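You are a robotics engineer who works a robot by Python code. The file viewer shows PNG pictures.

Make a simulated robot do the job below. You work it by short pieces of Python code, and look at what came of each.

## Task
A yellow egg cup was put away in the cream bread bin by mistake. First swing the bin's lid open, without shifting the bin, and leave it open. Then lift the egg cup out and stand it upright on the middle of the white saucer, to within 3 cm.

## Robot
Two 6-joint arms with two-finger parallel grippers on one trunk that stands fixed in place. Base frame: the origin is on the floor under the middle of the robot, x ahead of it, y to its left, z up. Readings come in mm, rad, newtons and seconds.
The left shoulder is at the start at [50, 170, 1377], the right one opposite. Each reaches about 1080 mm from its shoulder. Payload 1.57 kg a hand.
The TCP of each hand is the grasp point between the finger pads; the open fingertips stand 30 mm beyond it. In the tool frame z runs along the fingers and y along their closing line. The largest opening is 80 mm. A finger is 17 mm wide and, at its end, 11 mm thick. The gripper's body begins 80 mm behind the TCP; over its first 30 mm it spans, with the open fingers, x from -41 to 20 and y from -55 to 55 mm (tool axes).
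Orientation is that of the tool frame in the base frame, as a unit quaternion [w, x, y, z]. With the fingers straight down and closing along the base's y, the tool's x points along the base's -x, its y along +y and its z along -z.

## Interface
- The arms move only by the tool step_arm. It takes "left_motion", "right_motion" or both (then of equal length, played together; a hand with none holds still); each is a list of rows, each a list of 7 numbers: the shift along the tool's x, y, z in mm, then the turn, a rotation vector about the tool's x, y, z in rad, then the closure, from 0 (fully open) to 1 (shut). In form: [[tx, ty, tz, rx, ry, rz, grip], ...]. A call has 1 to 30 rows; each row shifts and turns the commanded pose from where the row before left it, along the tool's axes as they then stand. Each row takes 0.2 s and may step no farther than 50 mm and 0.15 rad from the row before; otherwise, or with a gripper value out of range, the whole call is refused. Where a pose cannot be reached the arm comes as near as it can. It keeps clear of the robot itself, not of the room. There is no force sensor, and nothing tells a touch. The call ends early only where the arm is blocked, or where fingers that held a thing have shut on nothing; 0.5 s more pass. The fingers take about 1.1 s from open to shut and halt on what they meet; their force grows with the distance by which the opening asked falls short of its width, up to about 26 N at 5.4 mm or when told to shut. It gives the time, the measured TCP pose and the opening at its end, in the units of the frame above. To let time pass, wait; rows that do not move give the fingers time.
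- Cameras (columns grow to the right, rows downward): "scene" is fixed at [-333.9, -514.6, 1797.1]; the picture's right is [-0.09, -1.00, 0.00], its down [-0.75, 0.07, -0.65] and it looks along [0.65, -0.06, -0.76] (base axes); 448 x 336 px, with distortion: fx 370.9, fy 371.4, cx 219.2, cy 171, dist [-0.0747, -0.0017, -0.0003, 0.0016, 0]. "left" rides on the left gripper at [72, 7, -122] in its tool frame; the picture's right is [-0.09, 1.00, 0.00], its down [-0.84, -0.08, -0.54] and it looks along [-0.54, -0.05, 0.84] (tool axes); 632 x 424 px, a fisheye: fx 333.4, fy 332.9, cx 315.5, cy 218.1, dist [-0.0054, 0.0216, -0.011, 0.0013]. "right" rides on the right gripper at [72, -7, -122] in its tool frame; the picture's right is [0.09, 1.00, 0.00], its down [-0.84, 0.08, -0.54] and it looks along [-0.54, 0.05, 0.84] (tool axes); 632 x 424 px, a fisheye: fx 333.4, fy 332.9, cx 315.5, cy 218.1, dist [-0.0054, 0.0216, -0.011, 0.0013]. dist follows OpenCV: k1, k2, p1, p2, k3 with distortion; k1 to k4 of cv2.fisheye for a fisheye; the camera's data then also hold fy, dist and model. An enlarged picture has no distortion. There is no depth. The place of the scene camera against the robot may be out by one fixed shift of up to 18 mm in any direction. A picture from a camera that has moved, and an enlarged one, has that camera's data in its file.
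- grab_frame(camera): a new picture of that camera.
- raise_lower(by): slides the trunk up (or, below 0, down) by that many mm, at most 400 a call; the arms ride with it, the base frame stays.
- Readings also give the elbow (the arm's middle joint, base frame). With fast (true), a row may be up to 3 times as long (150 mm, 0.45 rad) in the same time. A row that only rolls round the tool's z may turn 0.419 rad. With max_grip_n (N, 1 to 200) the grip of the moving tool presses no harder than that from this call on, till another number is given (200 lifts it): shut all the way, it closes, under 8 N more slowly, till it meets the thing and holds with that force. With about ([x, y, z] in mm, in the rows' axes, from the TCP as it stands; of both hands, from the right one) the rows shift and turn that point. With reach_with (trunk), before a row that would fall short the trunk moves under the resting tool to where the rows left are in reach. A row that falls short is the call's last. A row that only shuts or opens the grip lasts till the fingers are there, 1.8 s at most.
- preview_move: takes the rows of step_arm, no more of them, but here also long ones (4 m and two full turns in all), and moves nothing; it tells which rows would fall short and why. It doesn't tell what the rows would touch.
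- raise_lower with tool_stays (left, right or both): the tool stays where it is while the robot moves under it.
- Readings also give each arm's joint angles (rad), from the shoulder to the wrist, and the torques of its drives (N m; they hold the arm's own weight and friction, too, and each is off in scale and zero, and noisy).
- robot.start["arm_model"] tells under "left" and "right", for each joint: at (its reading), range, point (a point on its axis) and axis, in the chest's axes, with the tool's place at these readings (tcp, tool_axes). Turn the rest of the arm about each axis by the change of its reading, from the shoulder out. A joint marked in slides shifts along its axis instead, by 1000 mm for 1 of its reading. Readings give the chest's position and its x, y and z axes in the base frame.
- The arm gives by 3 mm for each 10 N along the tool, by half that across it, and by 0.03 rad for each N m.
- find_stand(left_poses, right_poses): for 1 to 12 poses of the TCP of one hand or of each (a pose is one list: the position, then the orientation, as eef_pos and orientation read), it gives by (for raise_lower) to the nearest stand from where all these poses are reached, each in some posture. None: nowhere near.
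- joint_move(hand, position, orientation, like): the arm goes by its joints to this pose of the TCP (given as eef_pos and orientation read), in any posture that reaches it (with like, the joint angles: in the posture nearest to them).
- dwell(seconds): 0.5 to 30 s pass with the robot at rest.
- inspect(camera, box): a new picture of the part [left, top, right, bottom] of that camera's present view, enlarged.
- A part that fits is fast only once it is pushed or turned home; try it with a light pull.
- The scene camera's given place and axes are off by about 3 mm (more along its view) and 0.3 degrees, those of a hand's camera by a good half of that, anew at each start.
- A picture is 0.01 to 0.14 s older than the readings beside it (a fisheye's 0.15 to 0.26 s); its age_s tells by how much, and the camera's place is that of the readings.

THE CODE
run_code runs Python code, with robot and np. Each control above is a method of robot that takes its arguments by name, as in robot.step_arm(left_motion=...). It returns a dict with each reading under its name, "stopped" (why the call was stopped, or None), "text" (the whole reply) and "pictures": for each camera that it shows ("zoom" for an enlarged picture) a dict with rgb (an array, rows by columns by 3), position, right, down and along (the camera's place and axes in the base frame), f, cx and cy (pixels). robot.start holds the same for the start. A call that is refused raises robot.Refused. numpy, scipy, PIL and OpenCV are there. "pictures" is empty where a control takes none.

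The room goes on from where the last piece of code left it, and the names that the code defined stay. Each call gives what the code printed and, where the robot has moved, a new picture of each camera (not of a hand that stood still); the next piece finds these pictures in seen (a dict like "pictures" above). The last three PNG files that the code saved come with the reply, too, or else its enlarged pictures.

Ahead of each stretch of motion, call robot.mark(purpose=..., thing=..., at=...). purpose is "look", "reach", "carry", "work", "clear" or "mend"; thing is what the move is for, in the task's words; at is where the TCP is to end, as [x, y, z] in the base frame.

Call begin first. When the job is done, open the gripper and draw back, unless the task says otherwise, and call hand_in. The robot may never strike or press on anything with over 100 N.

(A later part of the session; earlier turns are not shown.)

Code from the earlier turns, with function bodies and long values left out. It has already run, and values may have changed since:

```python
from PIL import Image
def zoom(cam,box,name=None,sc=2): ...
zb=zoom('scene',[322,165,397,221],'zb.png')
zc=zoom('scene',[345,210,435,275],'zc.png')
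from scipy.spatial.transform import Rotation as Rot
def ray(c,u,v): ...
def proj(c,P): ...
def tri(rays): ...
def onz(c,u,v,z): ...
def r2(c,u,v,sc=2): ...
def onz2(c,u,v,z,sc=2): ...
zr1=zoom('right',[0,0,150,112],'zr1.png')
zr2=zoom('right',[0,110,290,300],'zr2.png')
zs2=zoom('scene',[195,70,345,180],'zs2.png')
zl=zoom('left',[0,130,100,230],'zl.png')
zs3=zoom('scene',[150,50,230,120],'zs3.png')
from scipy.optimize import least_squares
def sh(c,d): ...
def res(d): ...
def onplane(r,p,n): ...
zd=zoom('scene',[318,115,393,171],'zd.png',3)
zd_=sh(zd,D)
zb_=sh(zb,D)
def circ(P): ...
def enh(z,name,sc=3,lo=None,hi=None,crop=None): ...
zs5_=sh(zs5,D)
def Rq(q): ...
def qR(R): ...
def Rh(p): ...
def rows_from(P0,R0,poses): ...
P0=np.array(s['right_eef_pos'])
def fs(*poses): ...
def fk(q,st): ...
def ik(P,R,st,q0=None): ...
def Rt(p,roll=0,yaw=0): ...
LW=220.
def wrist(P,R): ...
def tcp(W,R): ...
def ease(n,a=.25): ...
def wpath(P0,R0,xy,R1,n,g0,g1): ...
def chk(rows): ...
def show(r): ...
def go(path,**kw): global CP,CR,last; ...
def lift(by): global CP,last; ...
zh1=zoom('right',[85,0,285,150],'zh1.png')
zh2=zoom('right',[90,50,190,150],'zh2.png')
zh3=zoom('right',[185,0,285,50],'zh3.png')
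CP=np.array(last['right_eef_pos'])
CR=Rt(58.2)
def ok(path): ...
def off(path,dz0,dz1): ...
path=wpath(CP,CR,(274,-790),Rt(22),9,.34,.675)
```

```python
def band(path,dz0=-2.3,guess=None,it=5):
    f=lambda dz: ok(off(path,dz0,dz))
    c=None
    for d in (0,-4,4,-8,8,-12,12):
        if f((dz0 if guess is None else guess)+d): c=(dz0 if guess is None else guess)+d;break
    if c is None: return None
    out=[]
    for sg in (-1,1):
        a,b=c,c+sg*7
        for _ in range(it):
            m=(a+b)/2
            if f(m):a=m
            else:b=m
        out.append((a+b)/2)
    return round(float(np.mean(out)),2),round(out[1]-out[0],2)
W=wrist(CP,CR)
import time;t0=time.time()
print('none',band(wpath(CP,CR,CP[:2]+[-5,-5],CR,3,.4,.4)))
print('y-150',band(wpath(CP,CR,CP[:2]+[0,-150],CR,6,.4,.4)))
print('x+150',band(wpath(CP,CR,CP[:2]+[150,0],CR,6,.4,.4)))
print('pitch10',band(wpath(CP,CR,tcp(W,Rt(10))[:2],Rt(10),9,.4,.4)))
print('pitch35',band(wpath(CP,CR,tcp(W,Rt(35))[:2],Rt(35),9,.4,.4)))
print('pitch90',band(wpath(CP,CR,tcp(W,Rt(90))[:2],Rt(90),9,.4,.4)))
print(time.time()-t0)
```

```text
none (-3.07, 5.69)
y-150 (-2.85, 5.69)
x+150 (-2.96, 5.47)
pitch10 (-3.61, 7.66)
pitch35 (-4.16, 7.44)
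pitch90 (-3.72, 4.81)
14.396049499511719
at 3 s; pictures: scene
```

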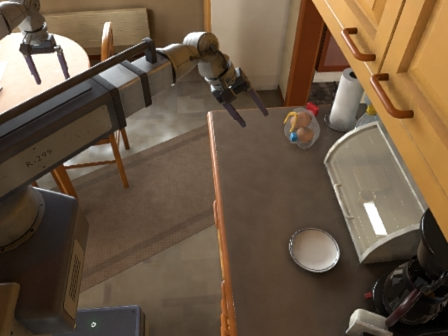

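```python
path=wpath(CP,CR,(273,-790),Rt(22),9,.34,.675)
CP=CP+[0,0,3.5]
print(ok(path))
r=go(path);print([l for l in r['text'].split('\n') if 'reach' in l])
```

```text
True
rows 9 max step 29.9 0.094
stopped None t 4.8 P [ 272.2 -790.8 1292.3] cmd [ 273.  -790.  1293.4] wrist [ 272.9 -587.2 1375.7] pitch 22.3 roterr [-0.3  0.2 -0.1] w 26.0 chest [0.1, -1.6, 1375.3]
[1.077, 0.0, 0.037, 0.037, -0.862, -0.62, -0.611] [-0.08, -0.14, 0.15, 0.3, -0.49, 0.41, 0.02]
[]
at 5 s; pictures: scene, right
```

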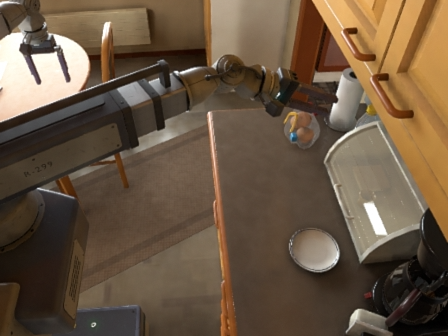

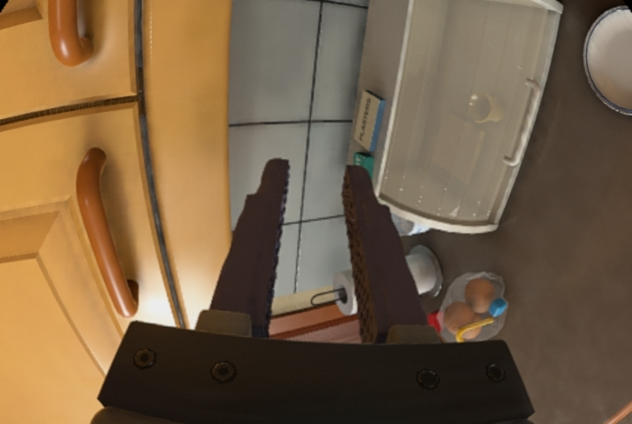

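```python
v2=seen['right']
zi1=zoom('right',[345,0,580,240],'zi1.png')
zi2=zoom('right',[500,0,632,130],'zi2.png')
zi3=zoom('right',[445,70,550,175],'zi3.png')
print('cupboard handle',tri([ray(v2,95,155),r2(zs5_,492,305)]))
```

```text
cupboard handle (array([ 272.2, -878.2, 1401.4]), [0.1, 0.1])
at 5 s; pictures: zi1.png, zi2.png, zi3.png
```

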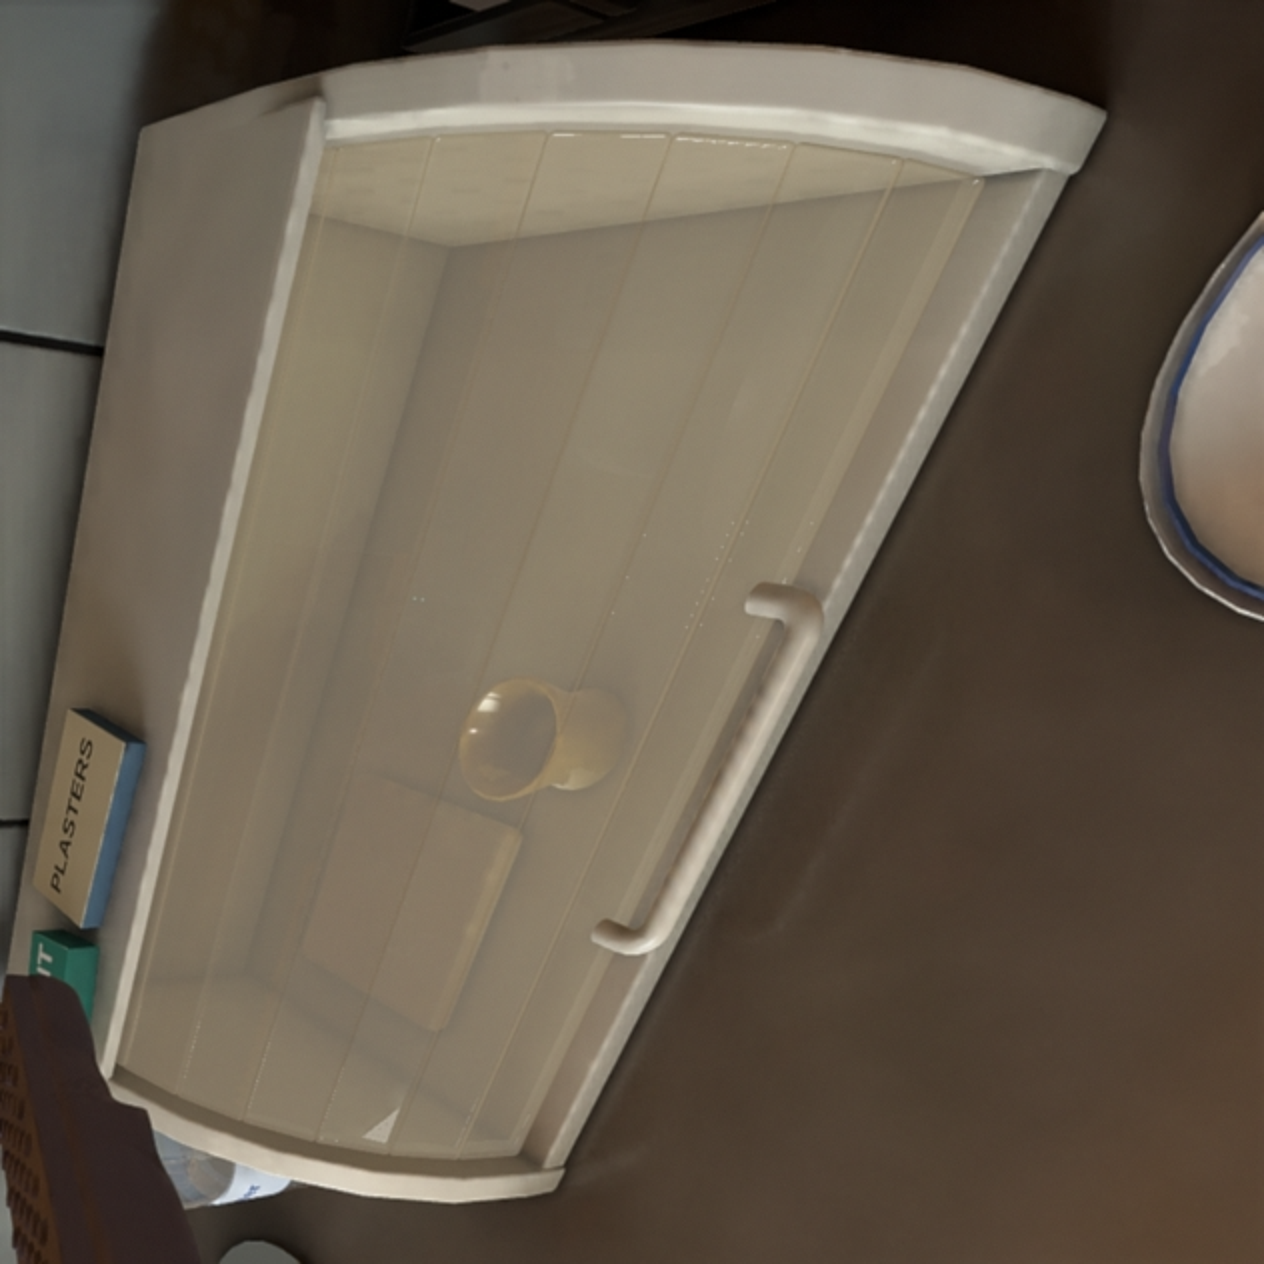

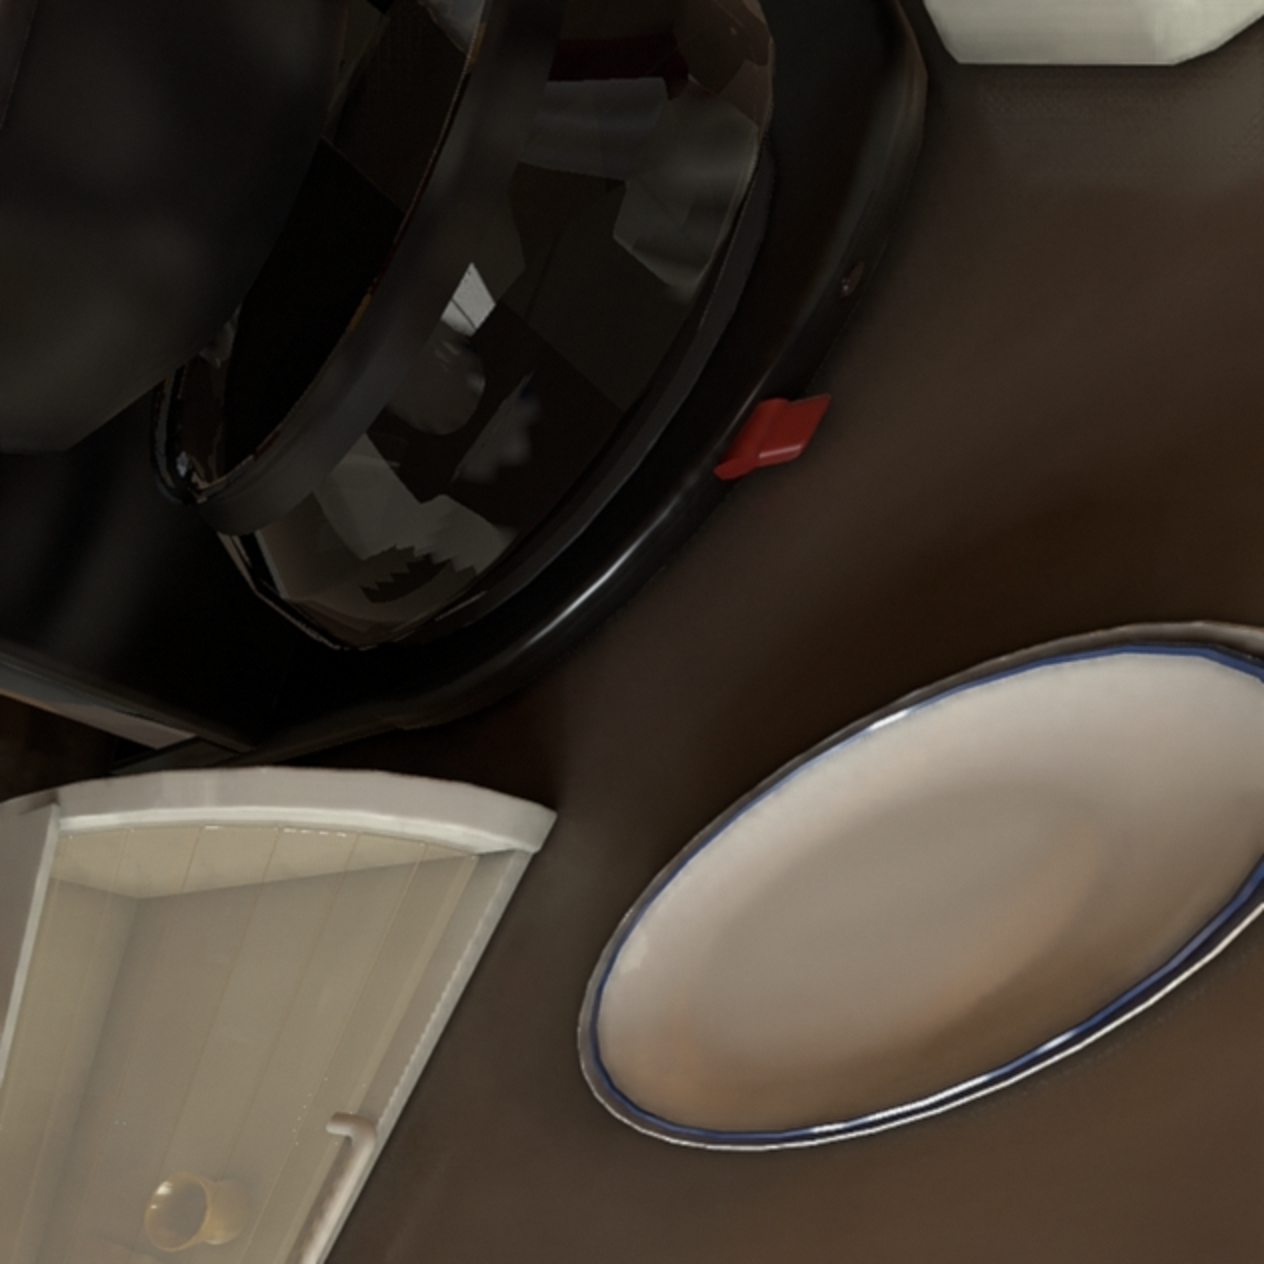

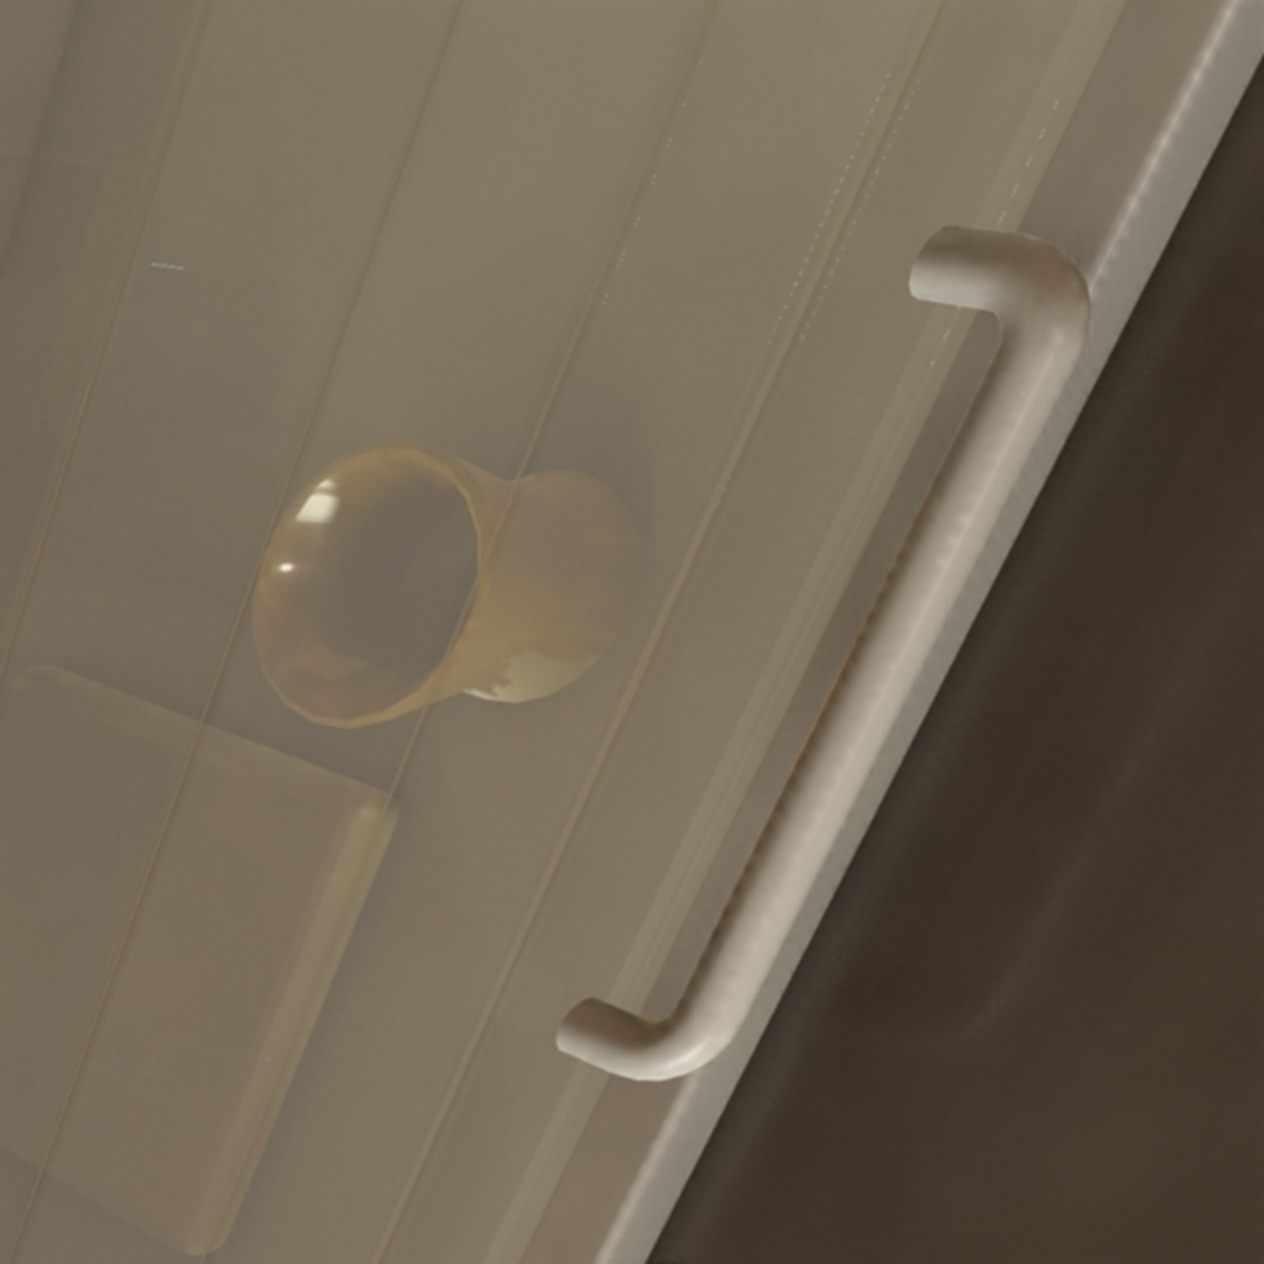

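```python
r=lift(-333)
zj1=zoom('right',[130,0,500,330],'zj1.png')
```

```text
stopped None t 9.2 P [ 273.6 -791.7  959.2] cmd [ 273.  -790.   960.4] wrist [ 274.3 -588.2 1042.8] pitch 22.3 roterr [-0.3  0.2 -0.1] w 26.0 chest [0.3, -1.5, 1043.6]
[1.079, 0.0, 0.037, 0.037, -0.86, -0.62, -0.613] [0.07, -0.22, 0.06, 0.26, -0.33, 0.29, -0.05]
at 9 s; pictures: scene, right, left, zj1.png
```

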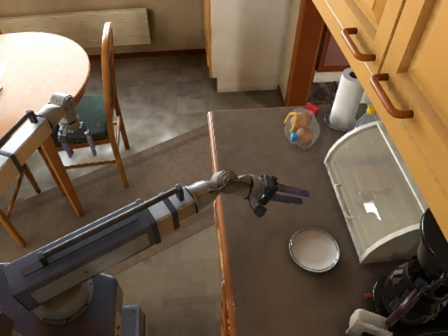

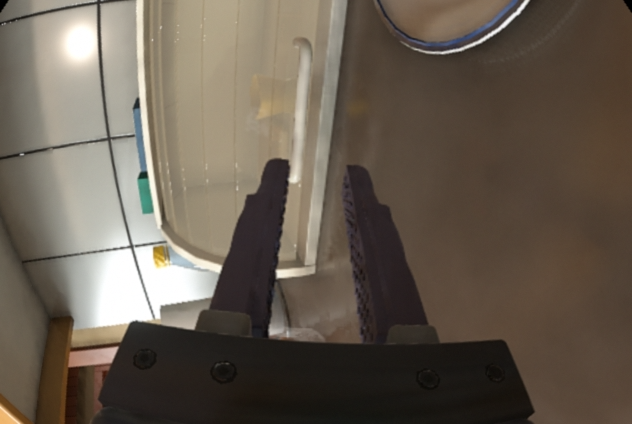

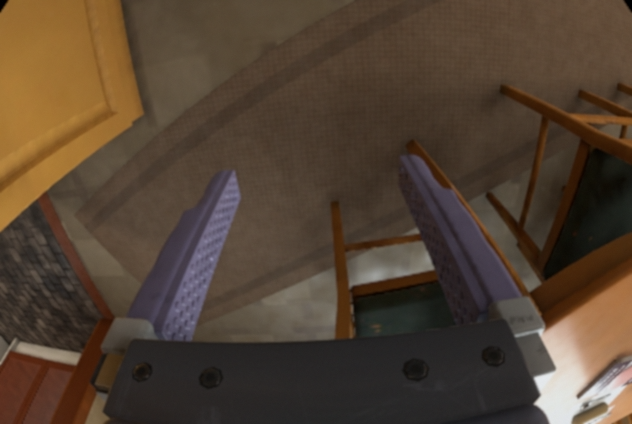

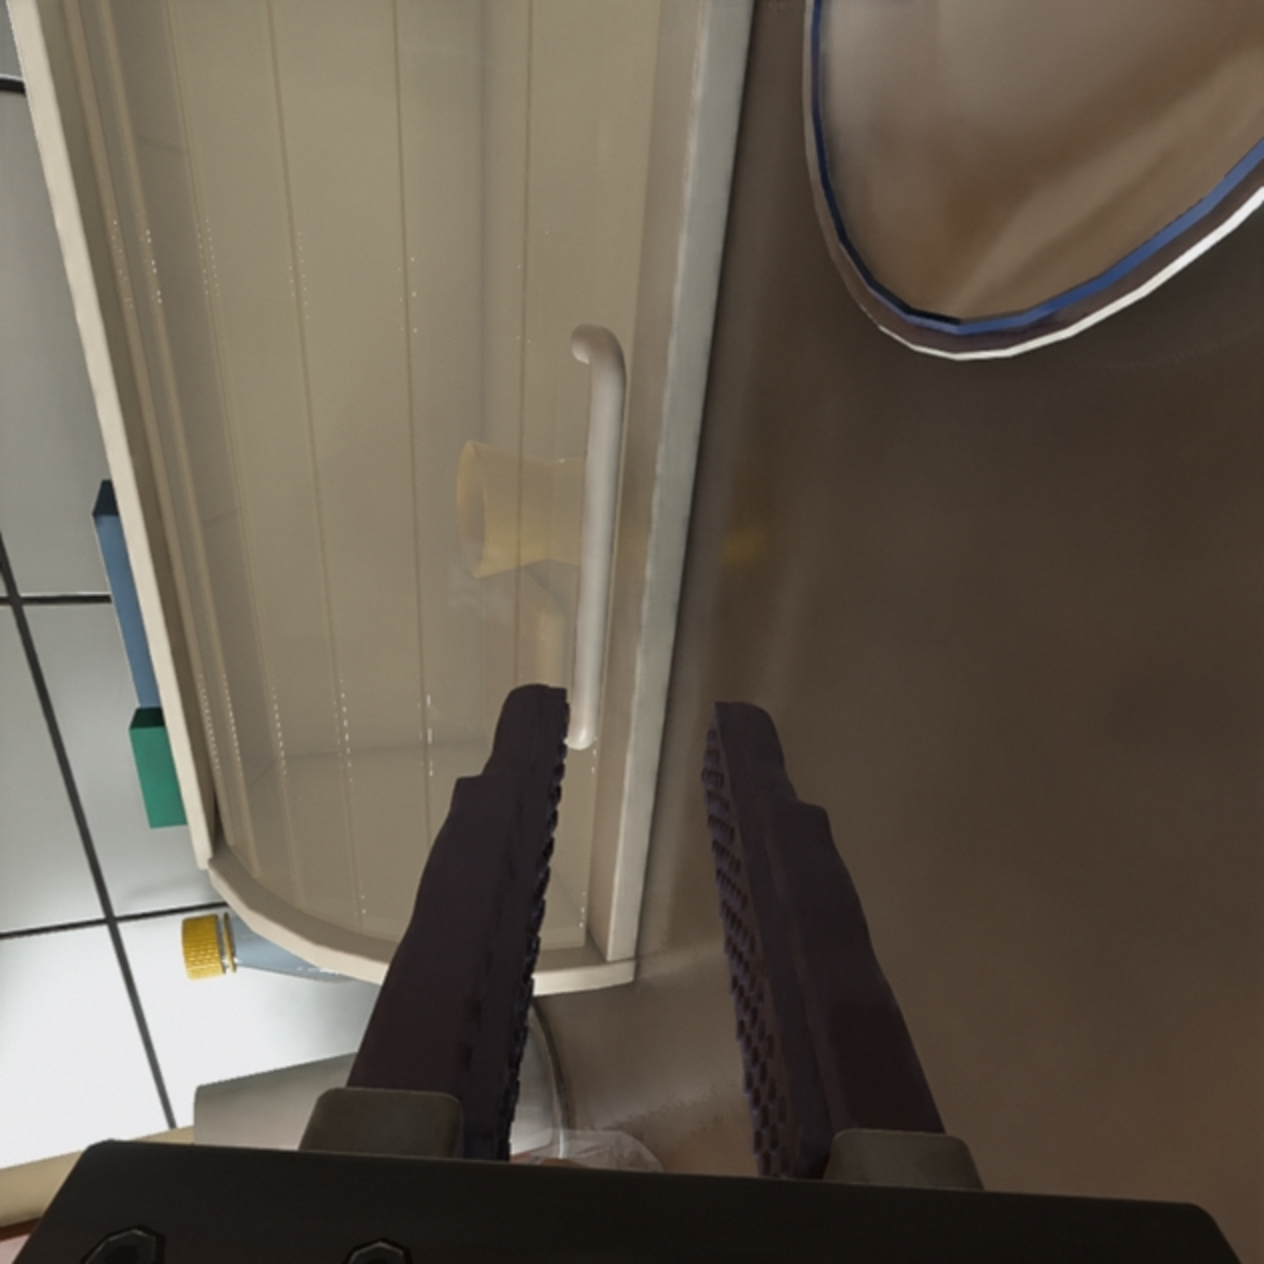

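```python
v3=seen['right']
zj2=zoom('right',[145,165,250,270]);enh(zj2,'zj2.png',2,lo=70,hi=180)
zj3=zoom('right',[130,0,235,105]);enh(zj3,'zj3.png',2,lo=70,hi=180)
zj4=zoom('right',[215,25,385,195],'zj4.png')
def linefit(obs,x0=(-929,923)):
    def f(v):
        out=[]
        for c,u,w in obs:
            o,d=r2(c,u,w);n=np.cross(d,[1,v[2],0]);n/=np.linalg.norm(n);out.append((np.array([273,v[0],v[1]])-o)@n)
        return out+[v[2]*20]
    o=least_squares(f,[*x0,0]);return o.x[:2],round(o.x[2],4),o.fun
print(linefit([(zj1,607,400),(zj1,586,690),(zi3,1012,400),(zi3,735,970),(zh3,955,100),(zh3,956,850),(zr1,60,200),(zr1,280,620)]))
```

```text
(array([-933. ,  914.8]), np.float64(-0.0129), array([ 0.8,  0.8,  0.4,  2. , -0.9, -1.1,  0.1, -1.9, -0.3]))
at 9 s; pictures: zj2.png, zj3.png, zj4.png
```

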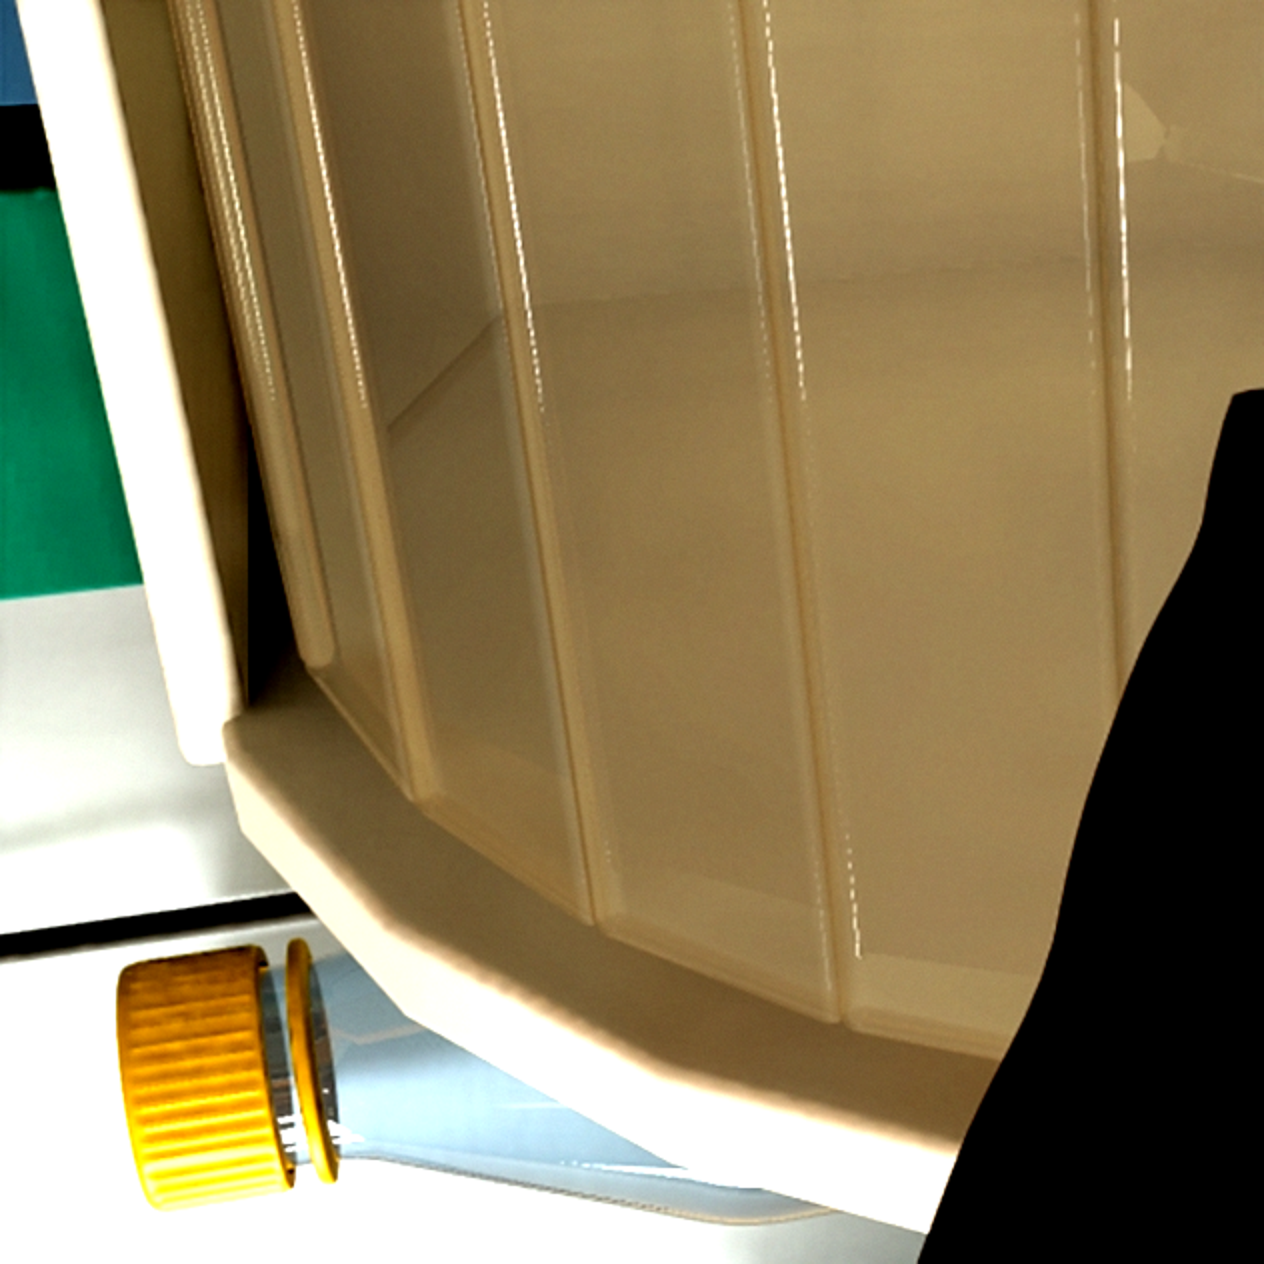

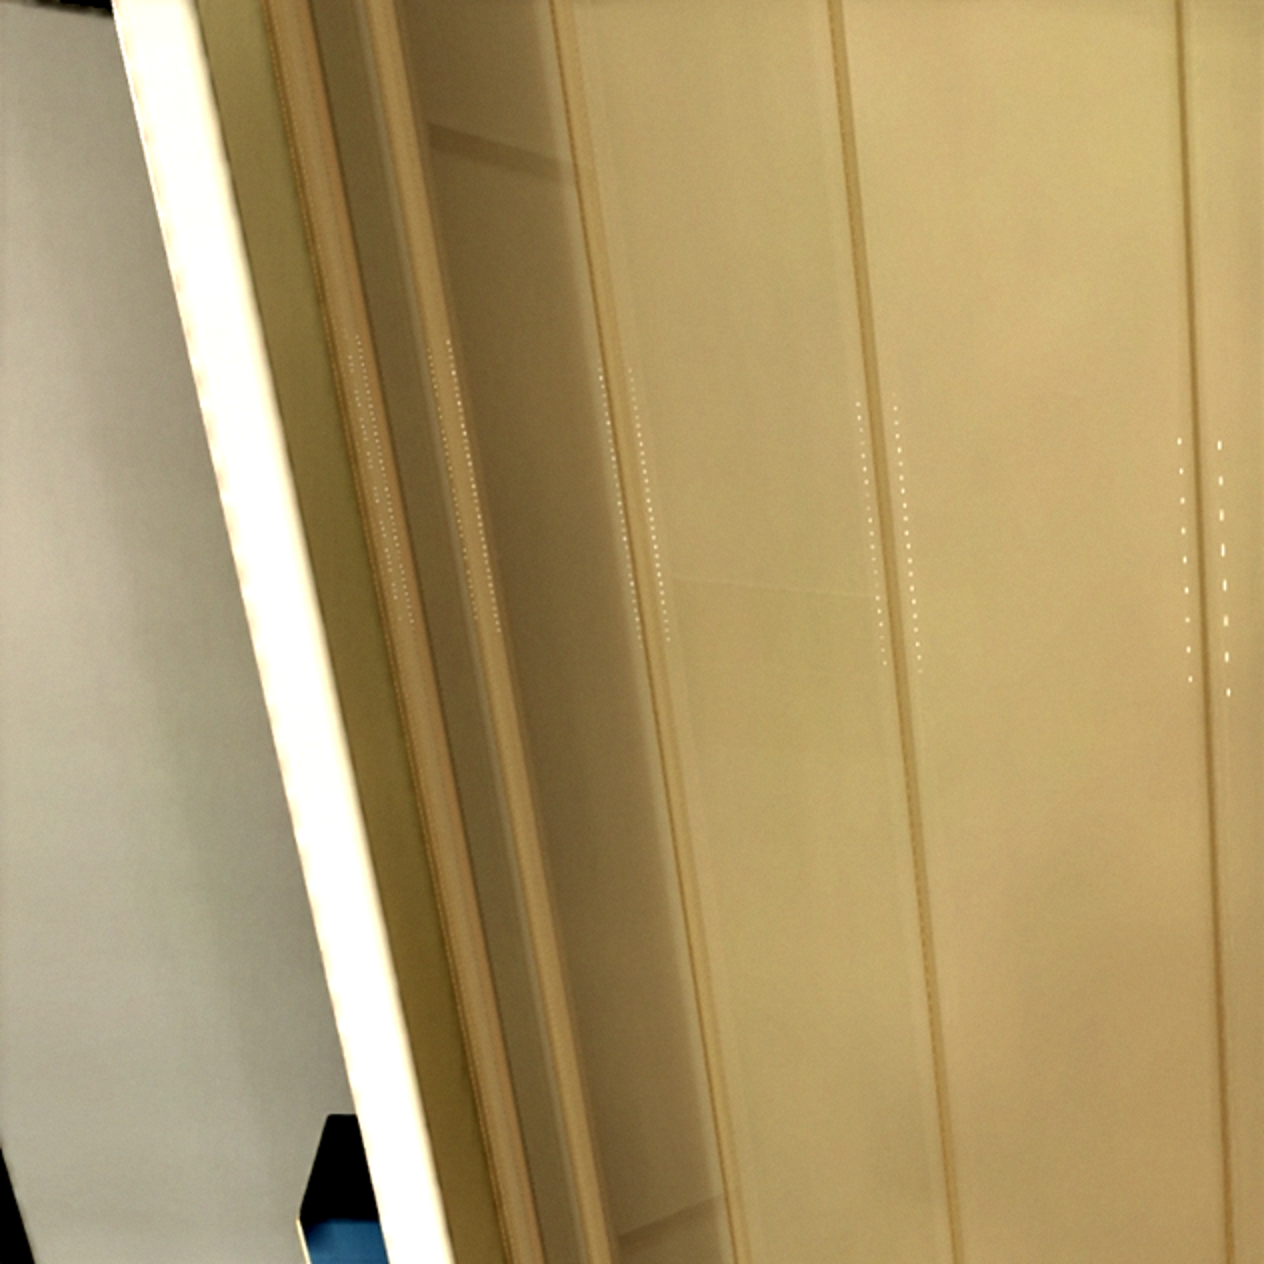

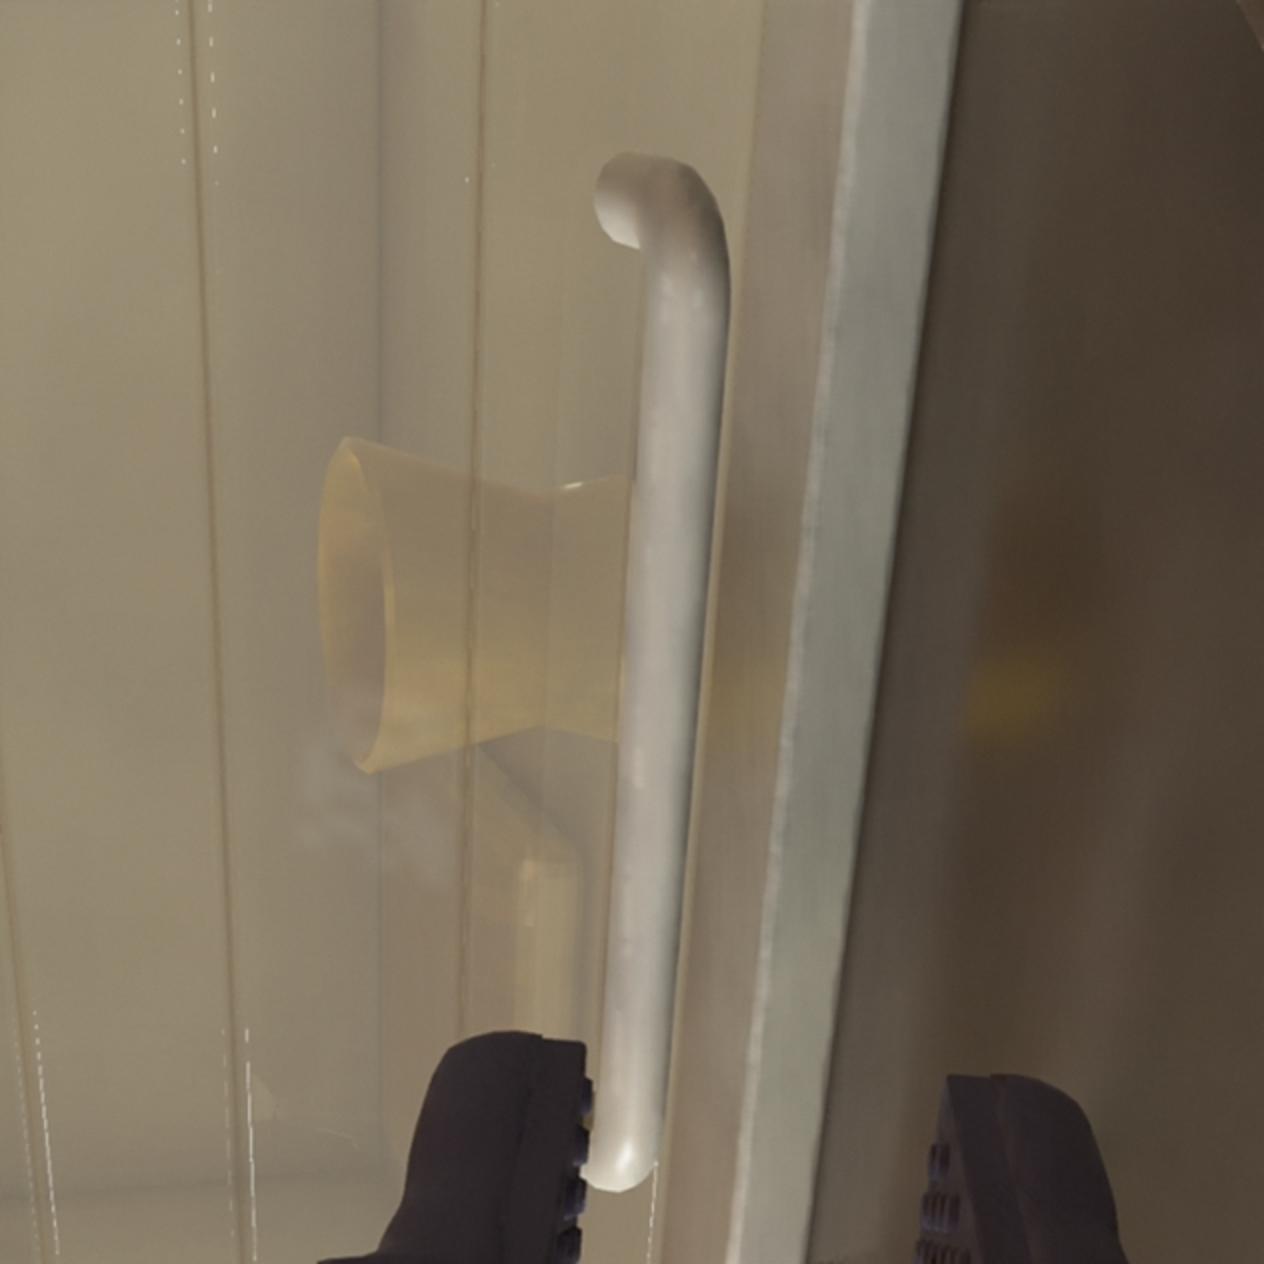

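```python
def grp(c):
    return tuple(np.round(c['position'],0))
OBS={
'A':[(zr1,632,1125,2),(zh1,1172,1008,2),(zi1,558,1188,2),(zj1,634,981,2),(zd,103,840,3)],
'C':[(zi1,1106,113,2),(zc,158,528,2)],
'roof':[(zh2,648,963,2),(zd,1047,135,3),(zj2,188,762,2)],
'mint':[(zh2,470,862,2),(zj1,150,827,2)],
'plast':[(zh1,268,366,2),(zi1,127,743,2),(zj1,93,516,2)],
'npost':[(zi3,935,263,2),(zh1,1060,102,2),(zb,375,617,2),(zj4,635,197,2)],
'fpost':[(zi3,577,1025,2),(zh3,840,943,2),(zr1,266,712,2),(zb,227,235,2)],
'cup':[(zb,540,354,2),(zh3,370,330,2),(zi3,371,586,2),(zj4,358,605,2)],
's0':[(zd,207,830,3),(zh1,1112,968,2),(zi1,523,1155,2),(zj1,585,945,2)],
's1':[(zd,272,710,3),(zh1,1040,982,2),(zi1,458,1160,2)],
's2':[(zd,374,587,3),(zh1,948,991,2),(zi1,390,1155,2)],
's3':[(zd,511,470,3),(zh1,846,993,2),(zi1,317,1142,2),(zj2,843,1025,2)],
's4':[(zd,678,366,3),(zh1,739,990,2),(zi1,246,1121,2),(zj2,598,925,2)],
's5':[(zd,865,284,3),(zh1,635,979,2),(zi1,181,1096,2),(zj2,415,800,2)],
's6':[(zd,1062,229,3),(zh1,543,962,2),(zi1,123,1068,2),(zj2,312,668,2)],
'cc':[(zs3,650,587,2),(zr2,1149,831,2),(zl,690,839,2)],
'blue':[(zs2,586,405,2),(zr2,432,451,2)],
}
BAR=[(zj4,686,320),(zj4,637,1050),(zi3,1012,400),(zi3,735,970),(zh3,955,100),(zh3,956,850),(zr1,60,200),(zr1,280,620),(zb,172,300),(zb,268,550)]
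groups=sorted({grp(o[0]) for v in OBS.values() for o in v});print(groups)
gs=grp(zd);gl=grp(zl)
names=list(OBS)
X0=np.array([tri([r2(*o) for o in OBS[k]])[0] for k in names])
def adj(c,gp,m):
    c=dict(c);B=np.c_[c['right'],c['down'],c['along']]
    t=gp[:3].copy();w=gp[3:].copy()
    if m is not None: t=t+B@m[:3];w=w+B@m[3:]
    Q=Rot.from_rotvec(w/1000).as_matrix()
    c['position']=np.array(c['position'])+t
    for k in ('right','down','along'):c[k]=Q@c[k]
    return c
def unpack(x):
    G=x[:6*len(groups)].reshape(-1,6);m=x[6*len(groups):6*len(groups)+6];b=x[6*len(groups)+6:6*len(groups)+9];X=x[6*len(groups)+9:].reshape(-1,3);return G,m,b,X
def cam(c,G,m):
    g=grp(c);return adj(c,G[groups.index(g)] if g in groups else np.zeros(6),None if g in(gs,gl) else m)
Tn=np.array(last['right_eef_pos']);Rn=Rq(last['right_orientation'])
def resb(x):
    G,m,b,X=unpack(x);r=[]
    for k,P in zip(names,X):
        for c,u,v,sc in OBS[k]:
            o,d=r2(cam(c,G,m),u,v,sc);r+=list(np.cross(P-o,d)/.7)
    for c,u,v in BAR:
        o,d=r2(cam(c,G,m),u,v);n=np.cross(d,[1,b[2]/1000,0]);r.append((np.array([273,b[0],b[1]])-o)@n/np.linalg.norm(n)/.5)
    o,d=r2(cam(zs3,G,m),444,601.5);r+=list(np.cross(P0+[-6,0,-30]-o,d)/1.5)
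    for g,gp in zip(groups,G):
        r+=list(gp/([9,9,9,4,4,4] if g==gs else [2,2,2,3,3,3] if g==gl else [.7,.7,.7,1.5,1.5,1.5]))
    r+=list(m/[1.7,1.7,2.5,3,3,3])
    return r
o=least_squares(resb,np.r_[np.zeros(6*len(groups)+6),-930,920,0,X0.ravel()]);G,m,b,X=unpack(o.x)
print(o.cost,len(o.fun));print(G);print('mount',m,'bar',b)
for k,P in zip(names,X):print(k,P)
print(circ([X[names.index('s%d'%i)] for i in range(7)]))
for mm in (np.zeros(6),m):
    c=adj(zj4,np.zeros(6),mm);print([ (proj(c,Tn+Rn.apply([6,sy*13,30]))*2+.5) for sy in(-1,1)],'obs (585,1043) (948,1077)')
```

```text
[(np.float64(-334.0), np.float64(-515.0), np.float64(1797.0)), (np.float64(200.0), np.float64(-680.0), np.float64(1011.0)), (np.float64(201.0), np.float64(-680.0), np.float64(1345.0)), (np.float64(303.0), np.float64(-601.0), np.float64(1297.0)), (np.float64(395.0), np.float64(-514.0), np.float64(1277.0)), (np.float64(576.0), np.float64(-89.0), np.float64(1279.0))]
29.463426735993743 229
[[ 1.  -3.3  0.5 -0.8  0.2 -2.1]
 [-0.2 -0.3  0.4 -1.  -0.  -0.5]
 [-0.2  0.  -0.   0.2 -0.2 -0.9]
 [ 0.4  0.1 -0.6  1.3 -0.1  1.3]
 [ 0.1 -0.2  0.4 -0.4 -0.   0.2]
 [-0.6  0.1 -0.4  0.6  0.7 -0.6]]
mount [-1.2 -0.4  3.   1.6  1.6 -1.2] bar [-934.1  914.4   -3.9]
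A [ 461.3 -942.4  879.3]
C [  87.5 -942.8  880.6]
roof [  454.3 -1067.6  1057. ]
mint [  437.5 -1082.8  1075.1]
plast [  294.3 -1084.8  1068.8]
npost [ 214.4 -954.1  915. ]
fpost [ 334.7 -954.2  916.2]
cup [  274.3 -1011.3   935.6]
s0 [ 445.  -953.2  899.9]
s1 [ 446.2 -959.   931.8]
s2 [ 445.7 -970.   963.6]
s3 [ 445.7 -987.7  991.1]
s4 [  445.6 -1011.4  1013.9]
s5 [  445.4 -1039.4  1031.3]
s6 [  445.8 -1071.7  1042. ]
cc [ 750.2 -586.1  881.7]
blue [ 541.8 -850.   927.2]
(array([-1104. ,   895.3,   150.3]), array([ 0.5, -0.9,  0. ,  0.3,  0.1,  0.2, -0.2]))
[array([ 584.2, 1068.8]), array([ 909.9, 1096.8])] obs (585,1043) (948,1077)
[array([ 593.8, 1070.1]), array([ 925.3, 1099.2])] obs (585,1043) (948,1077)
at 9 s; pictures: none, as the robot has not moved
```

```python
def sync():
    global CP,CR
    CP=np.array(last['right_eef_pos'],float);CR=Rq(last['right_orientation'])
CP=np.array(last['right_eef_pos'],float);CR=Rt(22.3)
WZ=wrist(CP,CR)[2];LG=241.
def gp_pose(Gp,L=None,roll=0,yaw=0):
    L=L or LG
    p=np.degrees(np.arcsin((WZ-Gp[2])/L));R=Rt(p,roll,yaw);return np.array(Gp)-(L-LW)*R.as_matrix()[:,2],R
def bez(pts,u):
    p=[np.array(a,float) for a in pts]
    while len(p)>1:p=[a+(c-a)*u for a,c in zip(p,p[1:])]
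    return p[0]
BARP=np.array([274.5,-934,914.6])
G0=CP+(LG-LW)*CR.as_matrix()[:,2]
path=[(*gp_pose(bez([G0,G0+[0,-40,-2],BARP+[0,42,26],BARP],u)),min(.74,.675+.2*u)) for u in ease(10)]
bc=band(path,dz0=0,it=4);print(bc)
if bc and abs(bc[0])<1.6:
    r=go(path)
    zk=zoom('right',[240,110,400,230],'zk.png');zk2=zoom('scene',[310,165,385,221],'zk2.png')
```

```text
(-0.22, 7.0)
rows 10 max step 17.9 0.037
stopped None t 11.9 P [ 273.2 -914.5  926.1] cmd [ 274.5 -916.2  925.8] wrist [ 273.4 -727.9 1042.7] pitch 32.0 roterr [0.1 0.1 0.1] w 21.3 chest [0.3, -1.7, 1043.5]
[1.189, 0.0, 0.099, 0.099, -0.539, -0.665, -0.92] [-0.2, -0.18, -0.31, -0.25, -0.31, 0.47, 0.01]
at 12 s; pictures: scene, right, zk.png, zk2.png
```

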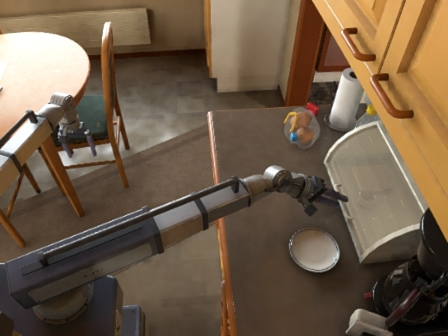

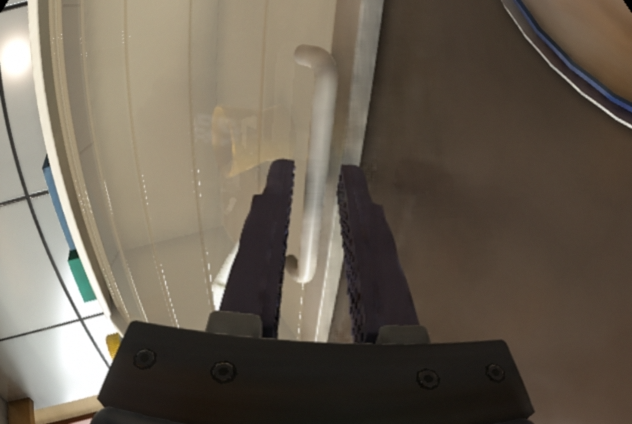

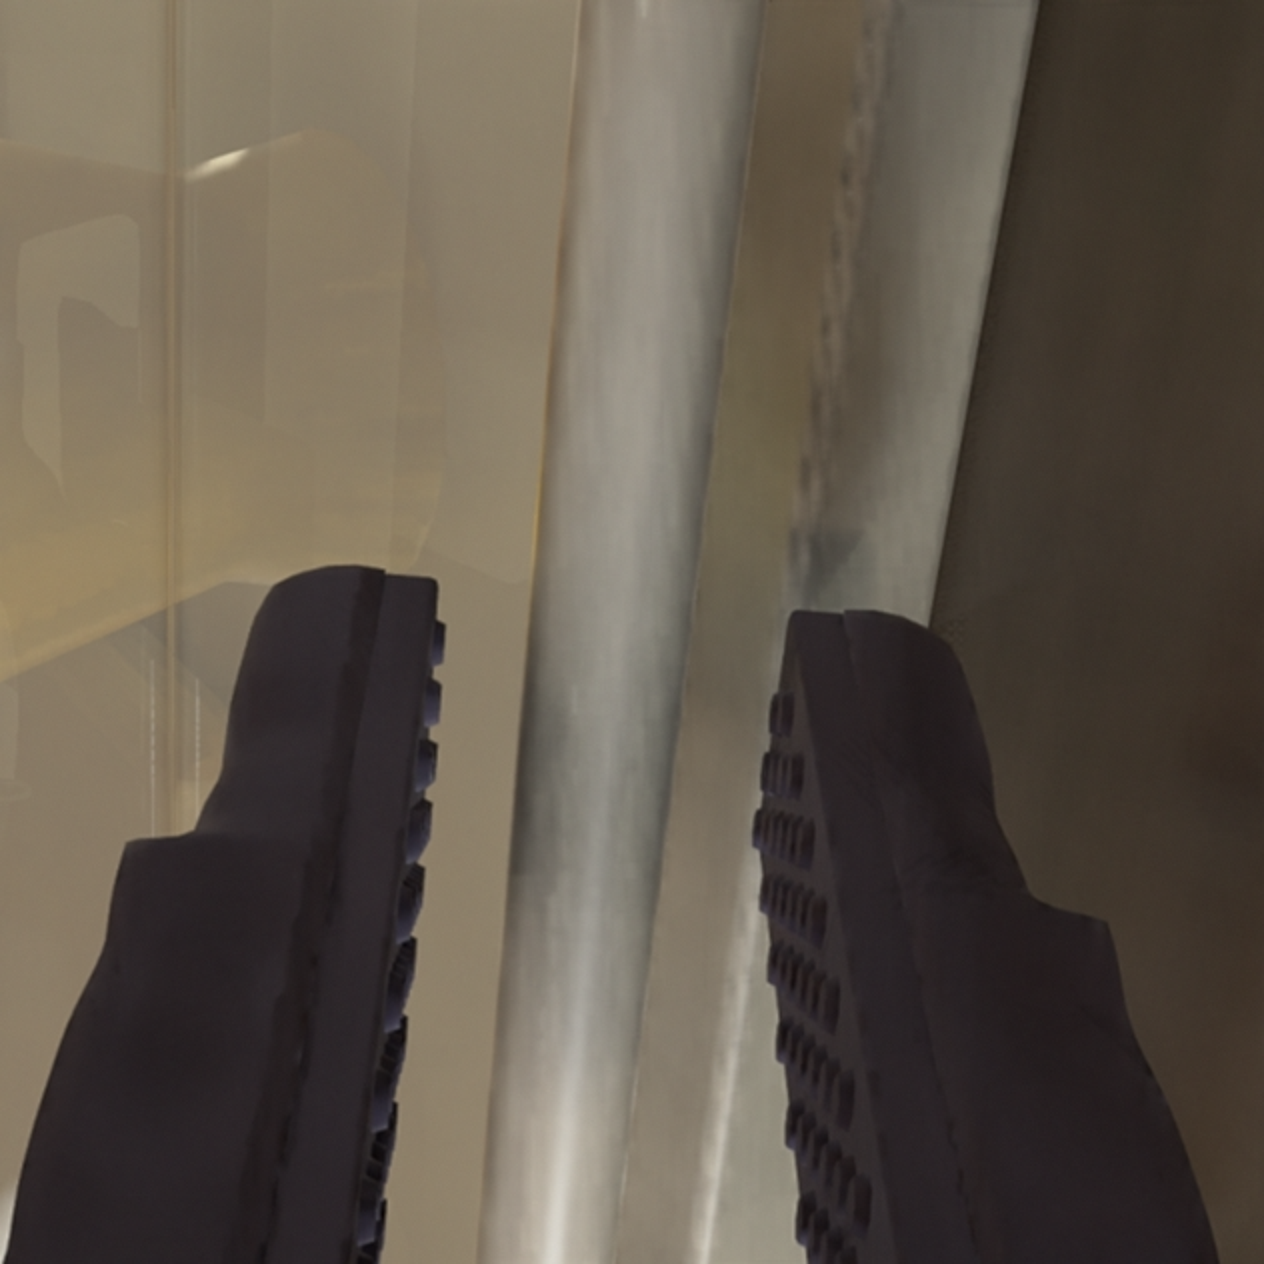

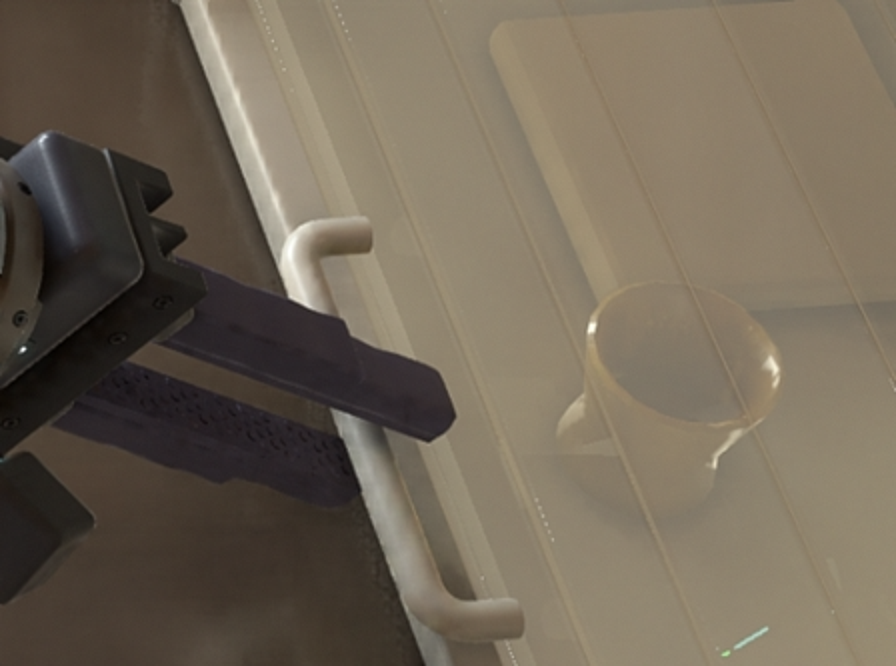

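```python
BAR+= [(zk,670,20),(zk,546,1250)]
groups.append(grp(zk))
o=least_squares(resb,np.r_[np.zeros(6*len(groups)+6),-930,920,0,X.ravel()]);G,m,b,X=unpack(o.x);print(o.cost,m,b)
Tn=np.array(last['right_eef_pos']);Rn=Rq(last['right_orientation'])
print('bar in tool',Rn.inv().apply(np.array([274,b[0],b[1]])-Tn))
ref1=zoom('scene',[318,115,393,171]);ref2=zoom('scene',[352,218,427,274])
robot.mark(purpose='work',thing="bread bin's lid",at=[274,-1020,1053])
path=[(CP,CR,1)]+[(*gp_pose(BARP+np.array([0,0,7])*u),1) for u in (.4,1)]
r=go(path,max_grip_n=12)
n1=zoom('scene',[318,115,393,171]);n2=zoom('scene',[352,218,427,274])
def ana(a,b,name,sc=3):
    f=lambda z:np.clip((z['rgb'].mean(2)-60)*2,0,255)
    im=Image.fromarray(np.dstack([f(a),f(b),f(b)]).astype(np.uint8));im.resize((im.width*sc,im.height*sc),Image.BICUBIC).save(name)
ana(ref1,n1,'ana.png');enh(n1,'n1.png',3,40,220)
```

```text
29.556691609379126 [-1.2 -0.4  3.   1.6  1.4 -1.3] [-934.2  914.5   -3.2]
bar in tool [-0.8 -0.5 22.8]
rows 3 max step 3.8 0.02
stopped None t 13.9 P [ 274.3 -915.1  932.7] cmd [ 274.5 -915.8  932.2] wrist [ 273.9 -724.9 1043.2] pitch 30.2 roterr [ 0.  -0.1  0.1] w 9.6 chest [0.3, -2.0, 1043.5]
[1.187, 0.0, 0.098, 0.098, -0.571, -0.639, -0.894] [-0.4, -0.14, -1.15, -0.89, -0.27, 0.78, 0.13]
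at 14 s; pictures: scene, right, ana.png, n1.png
```

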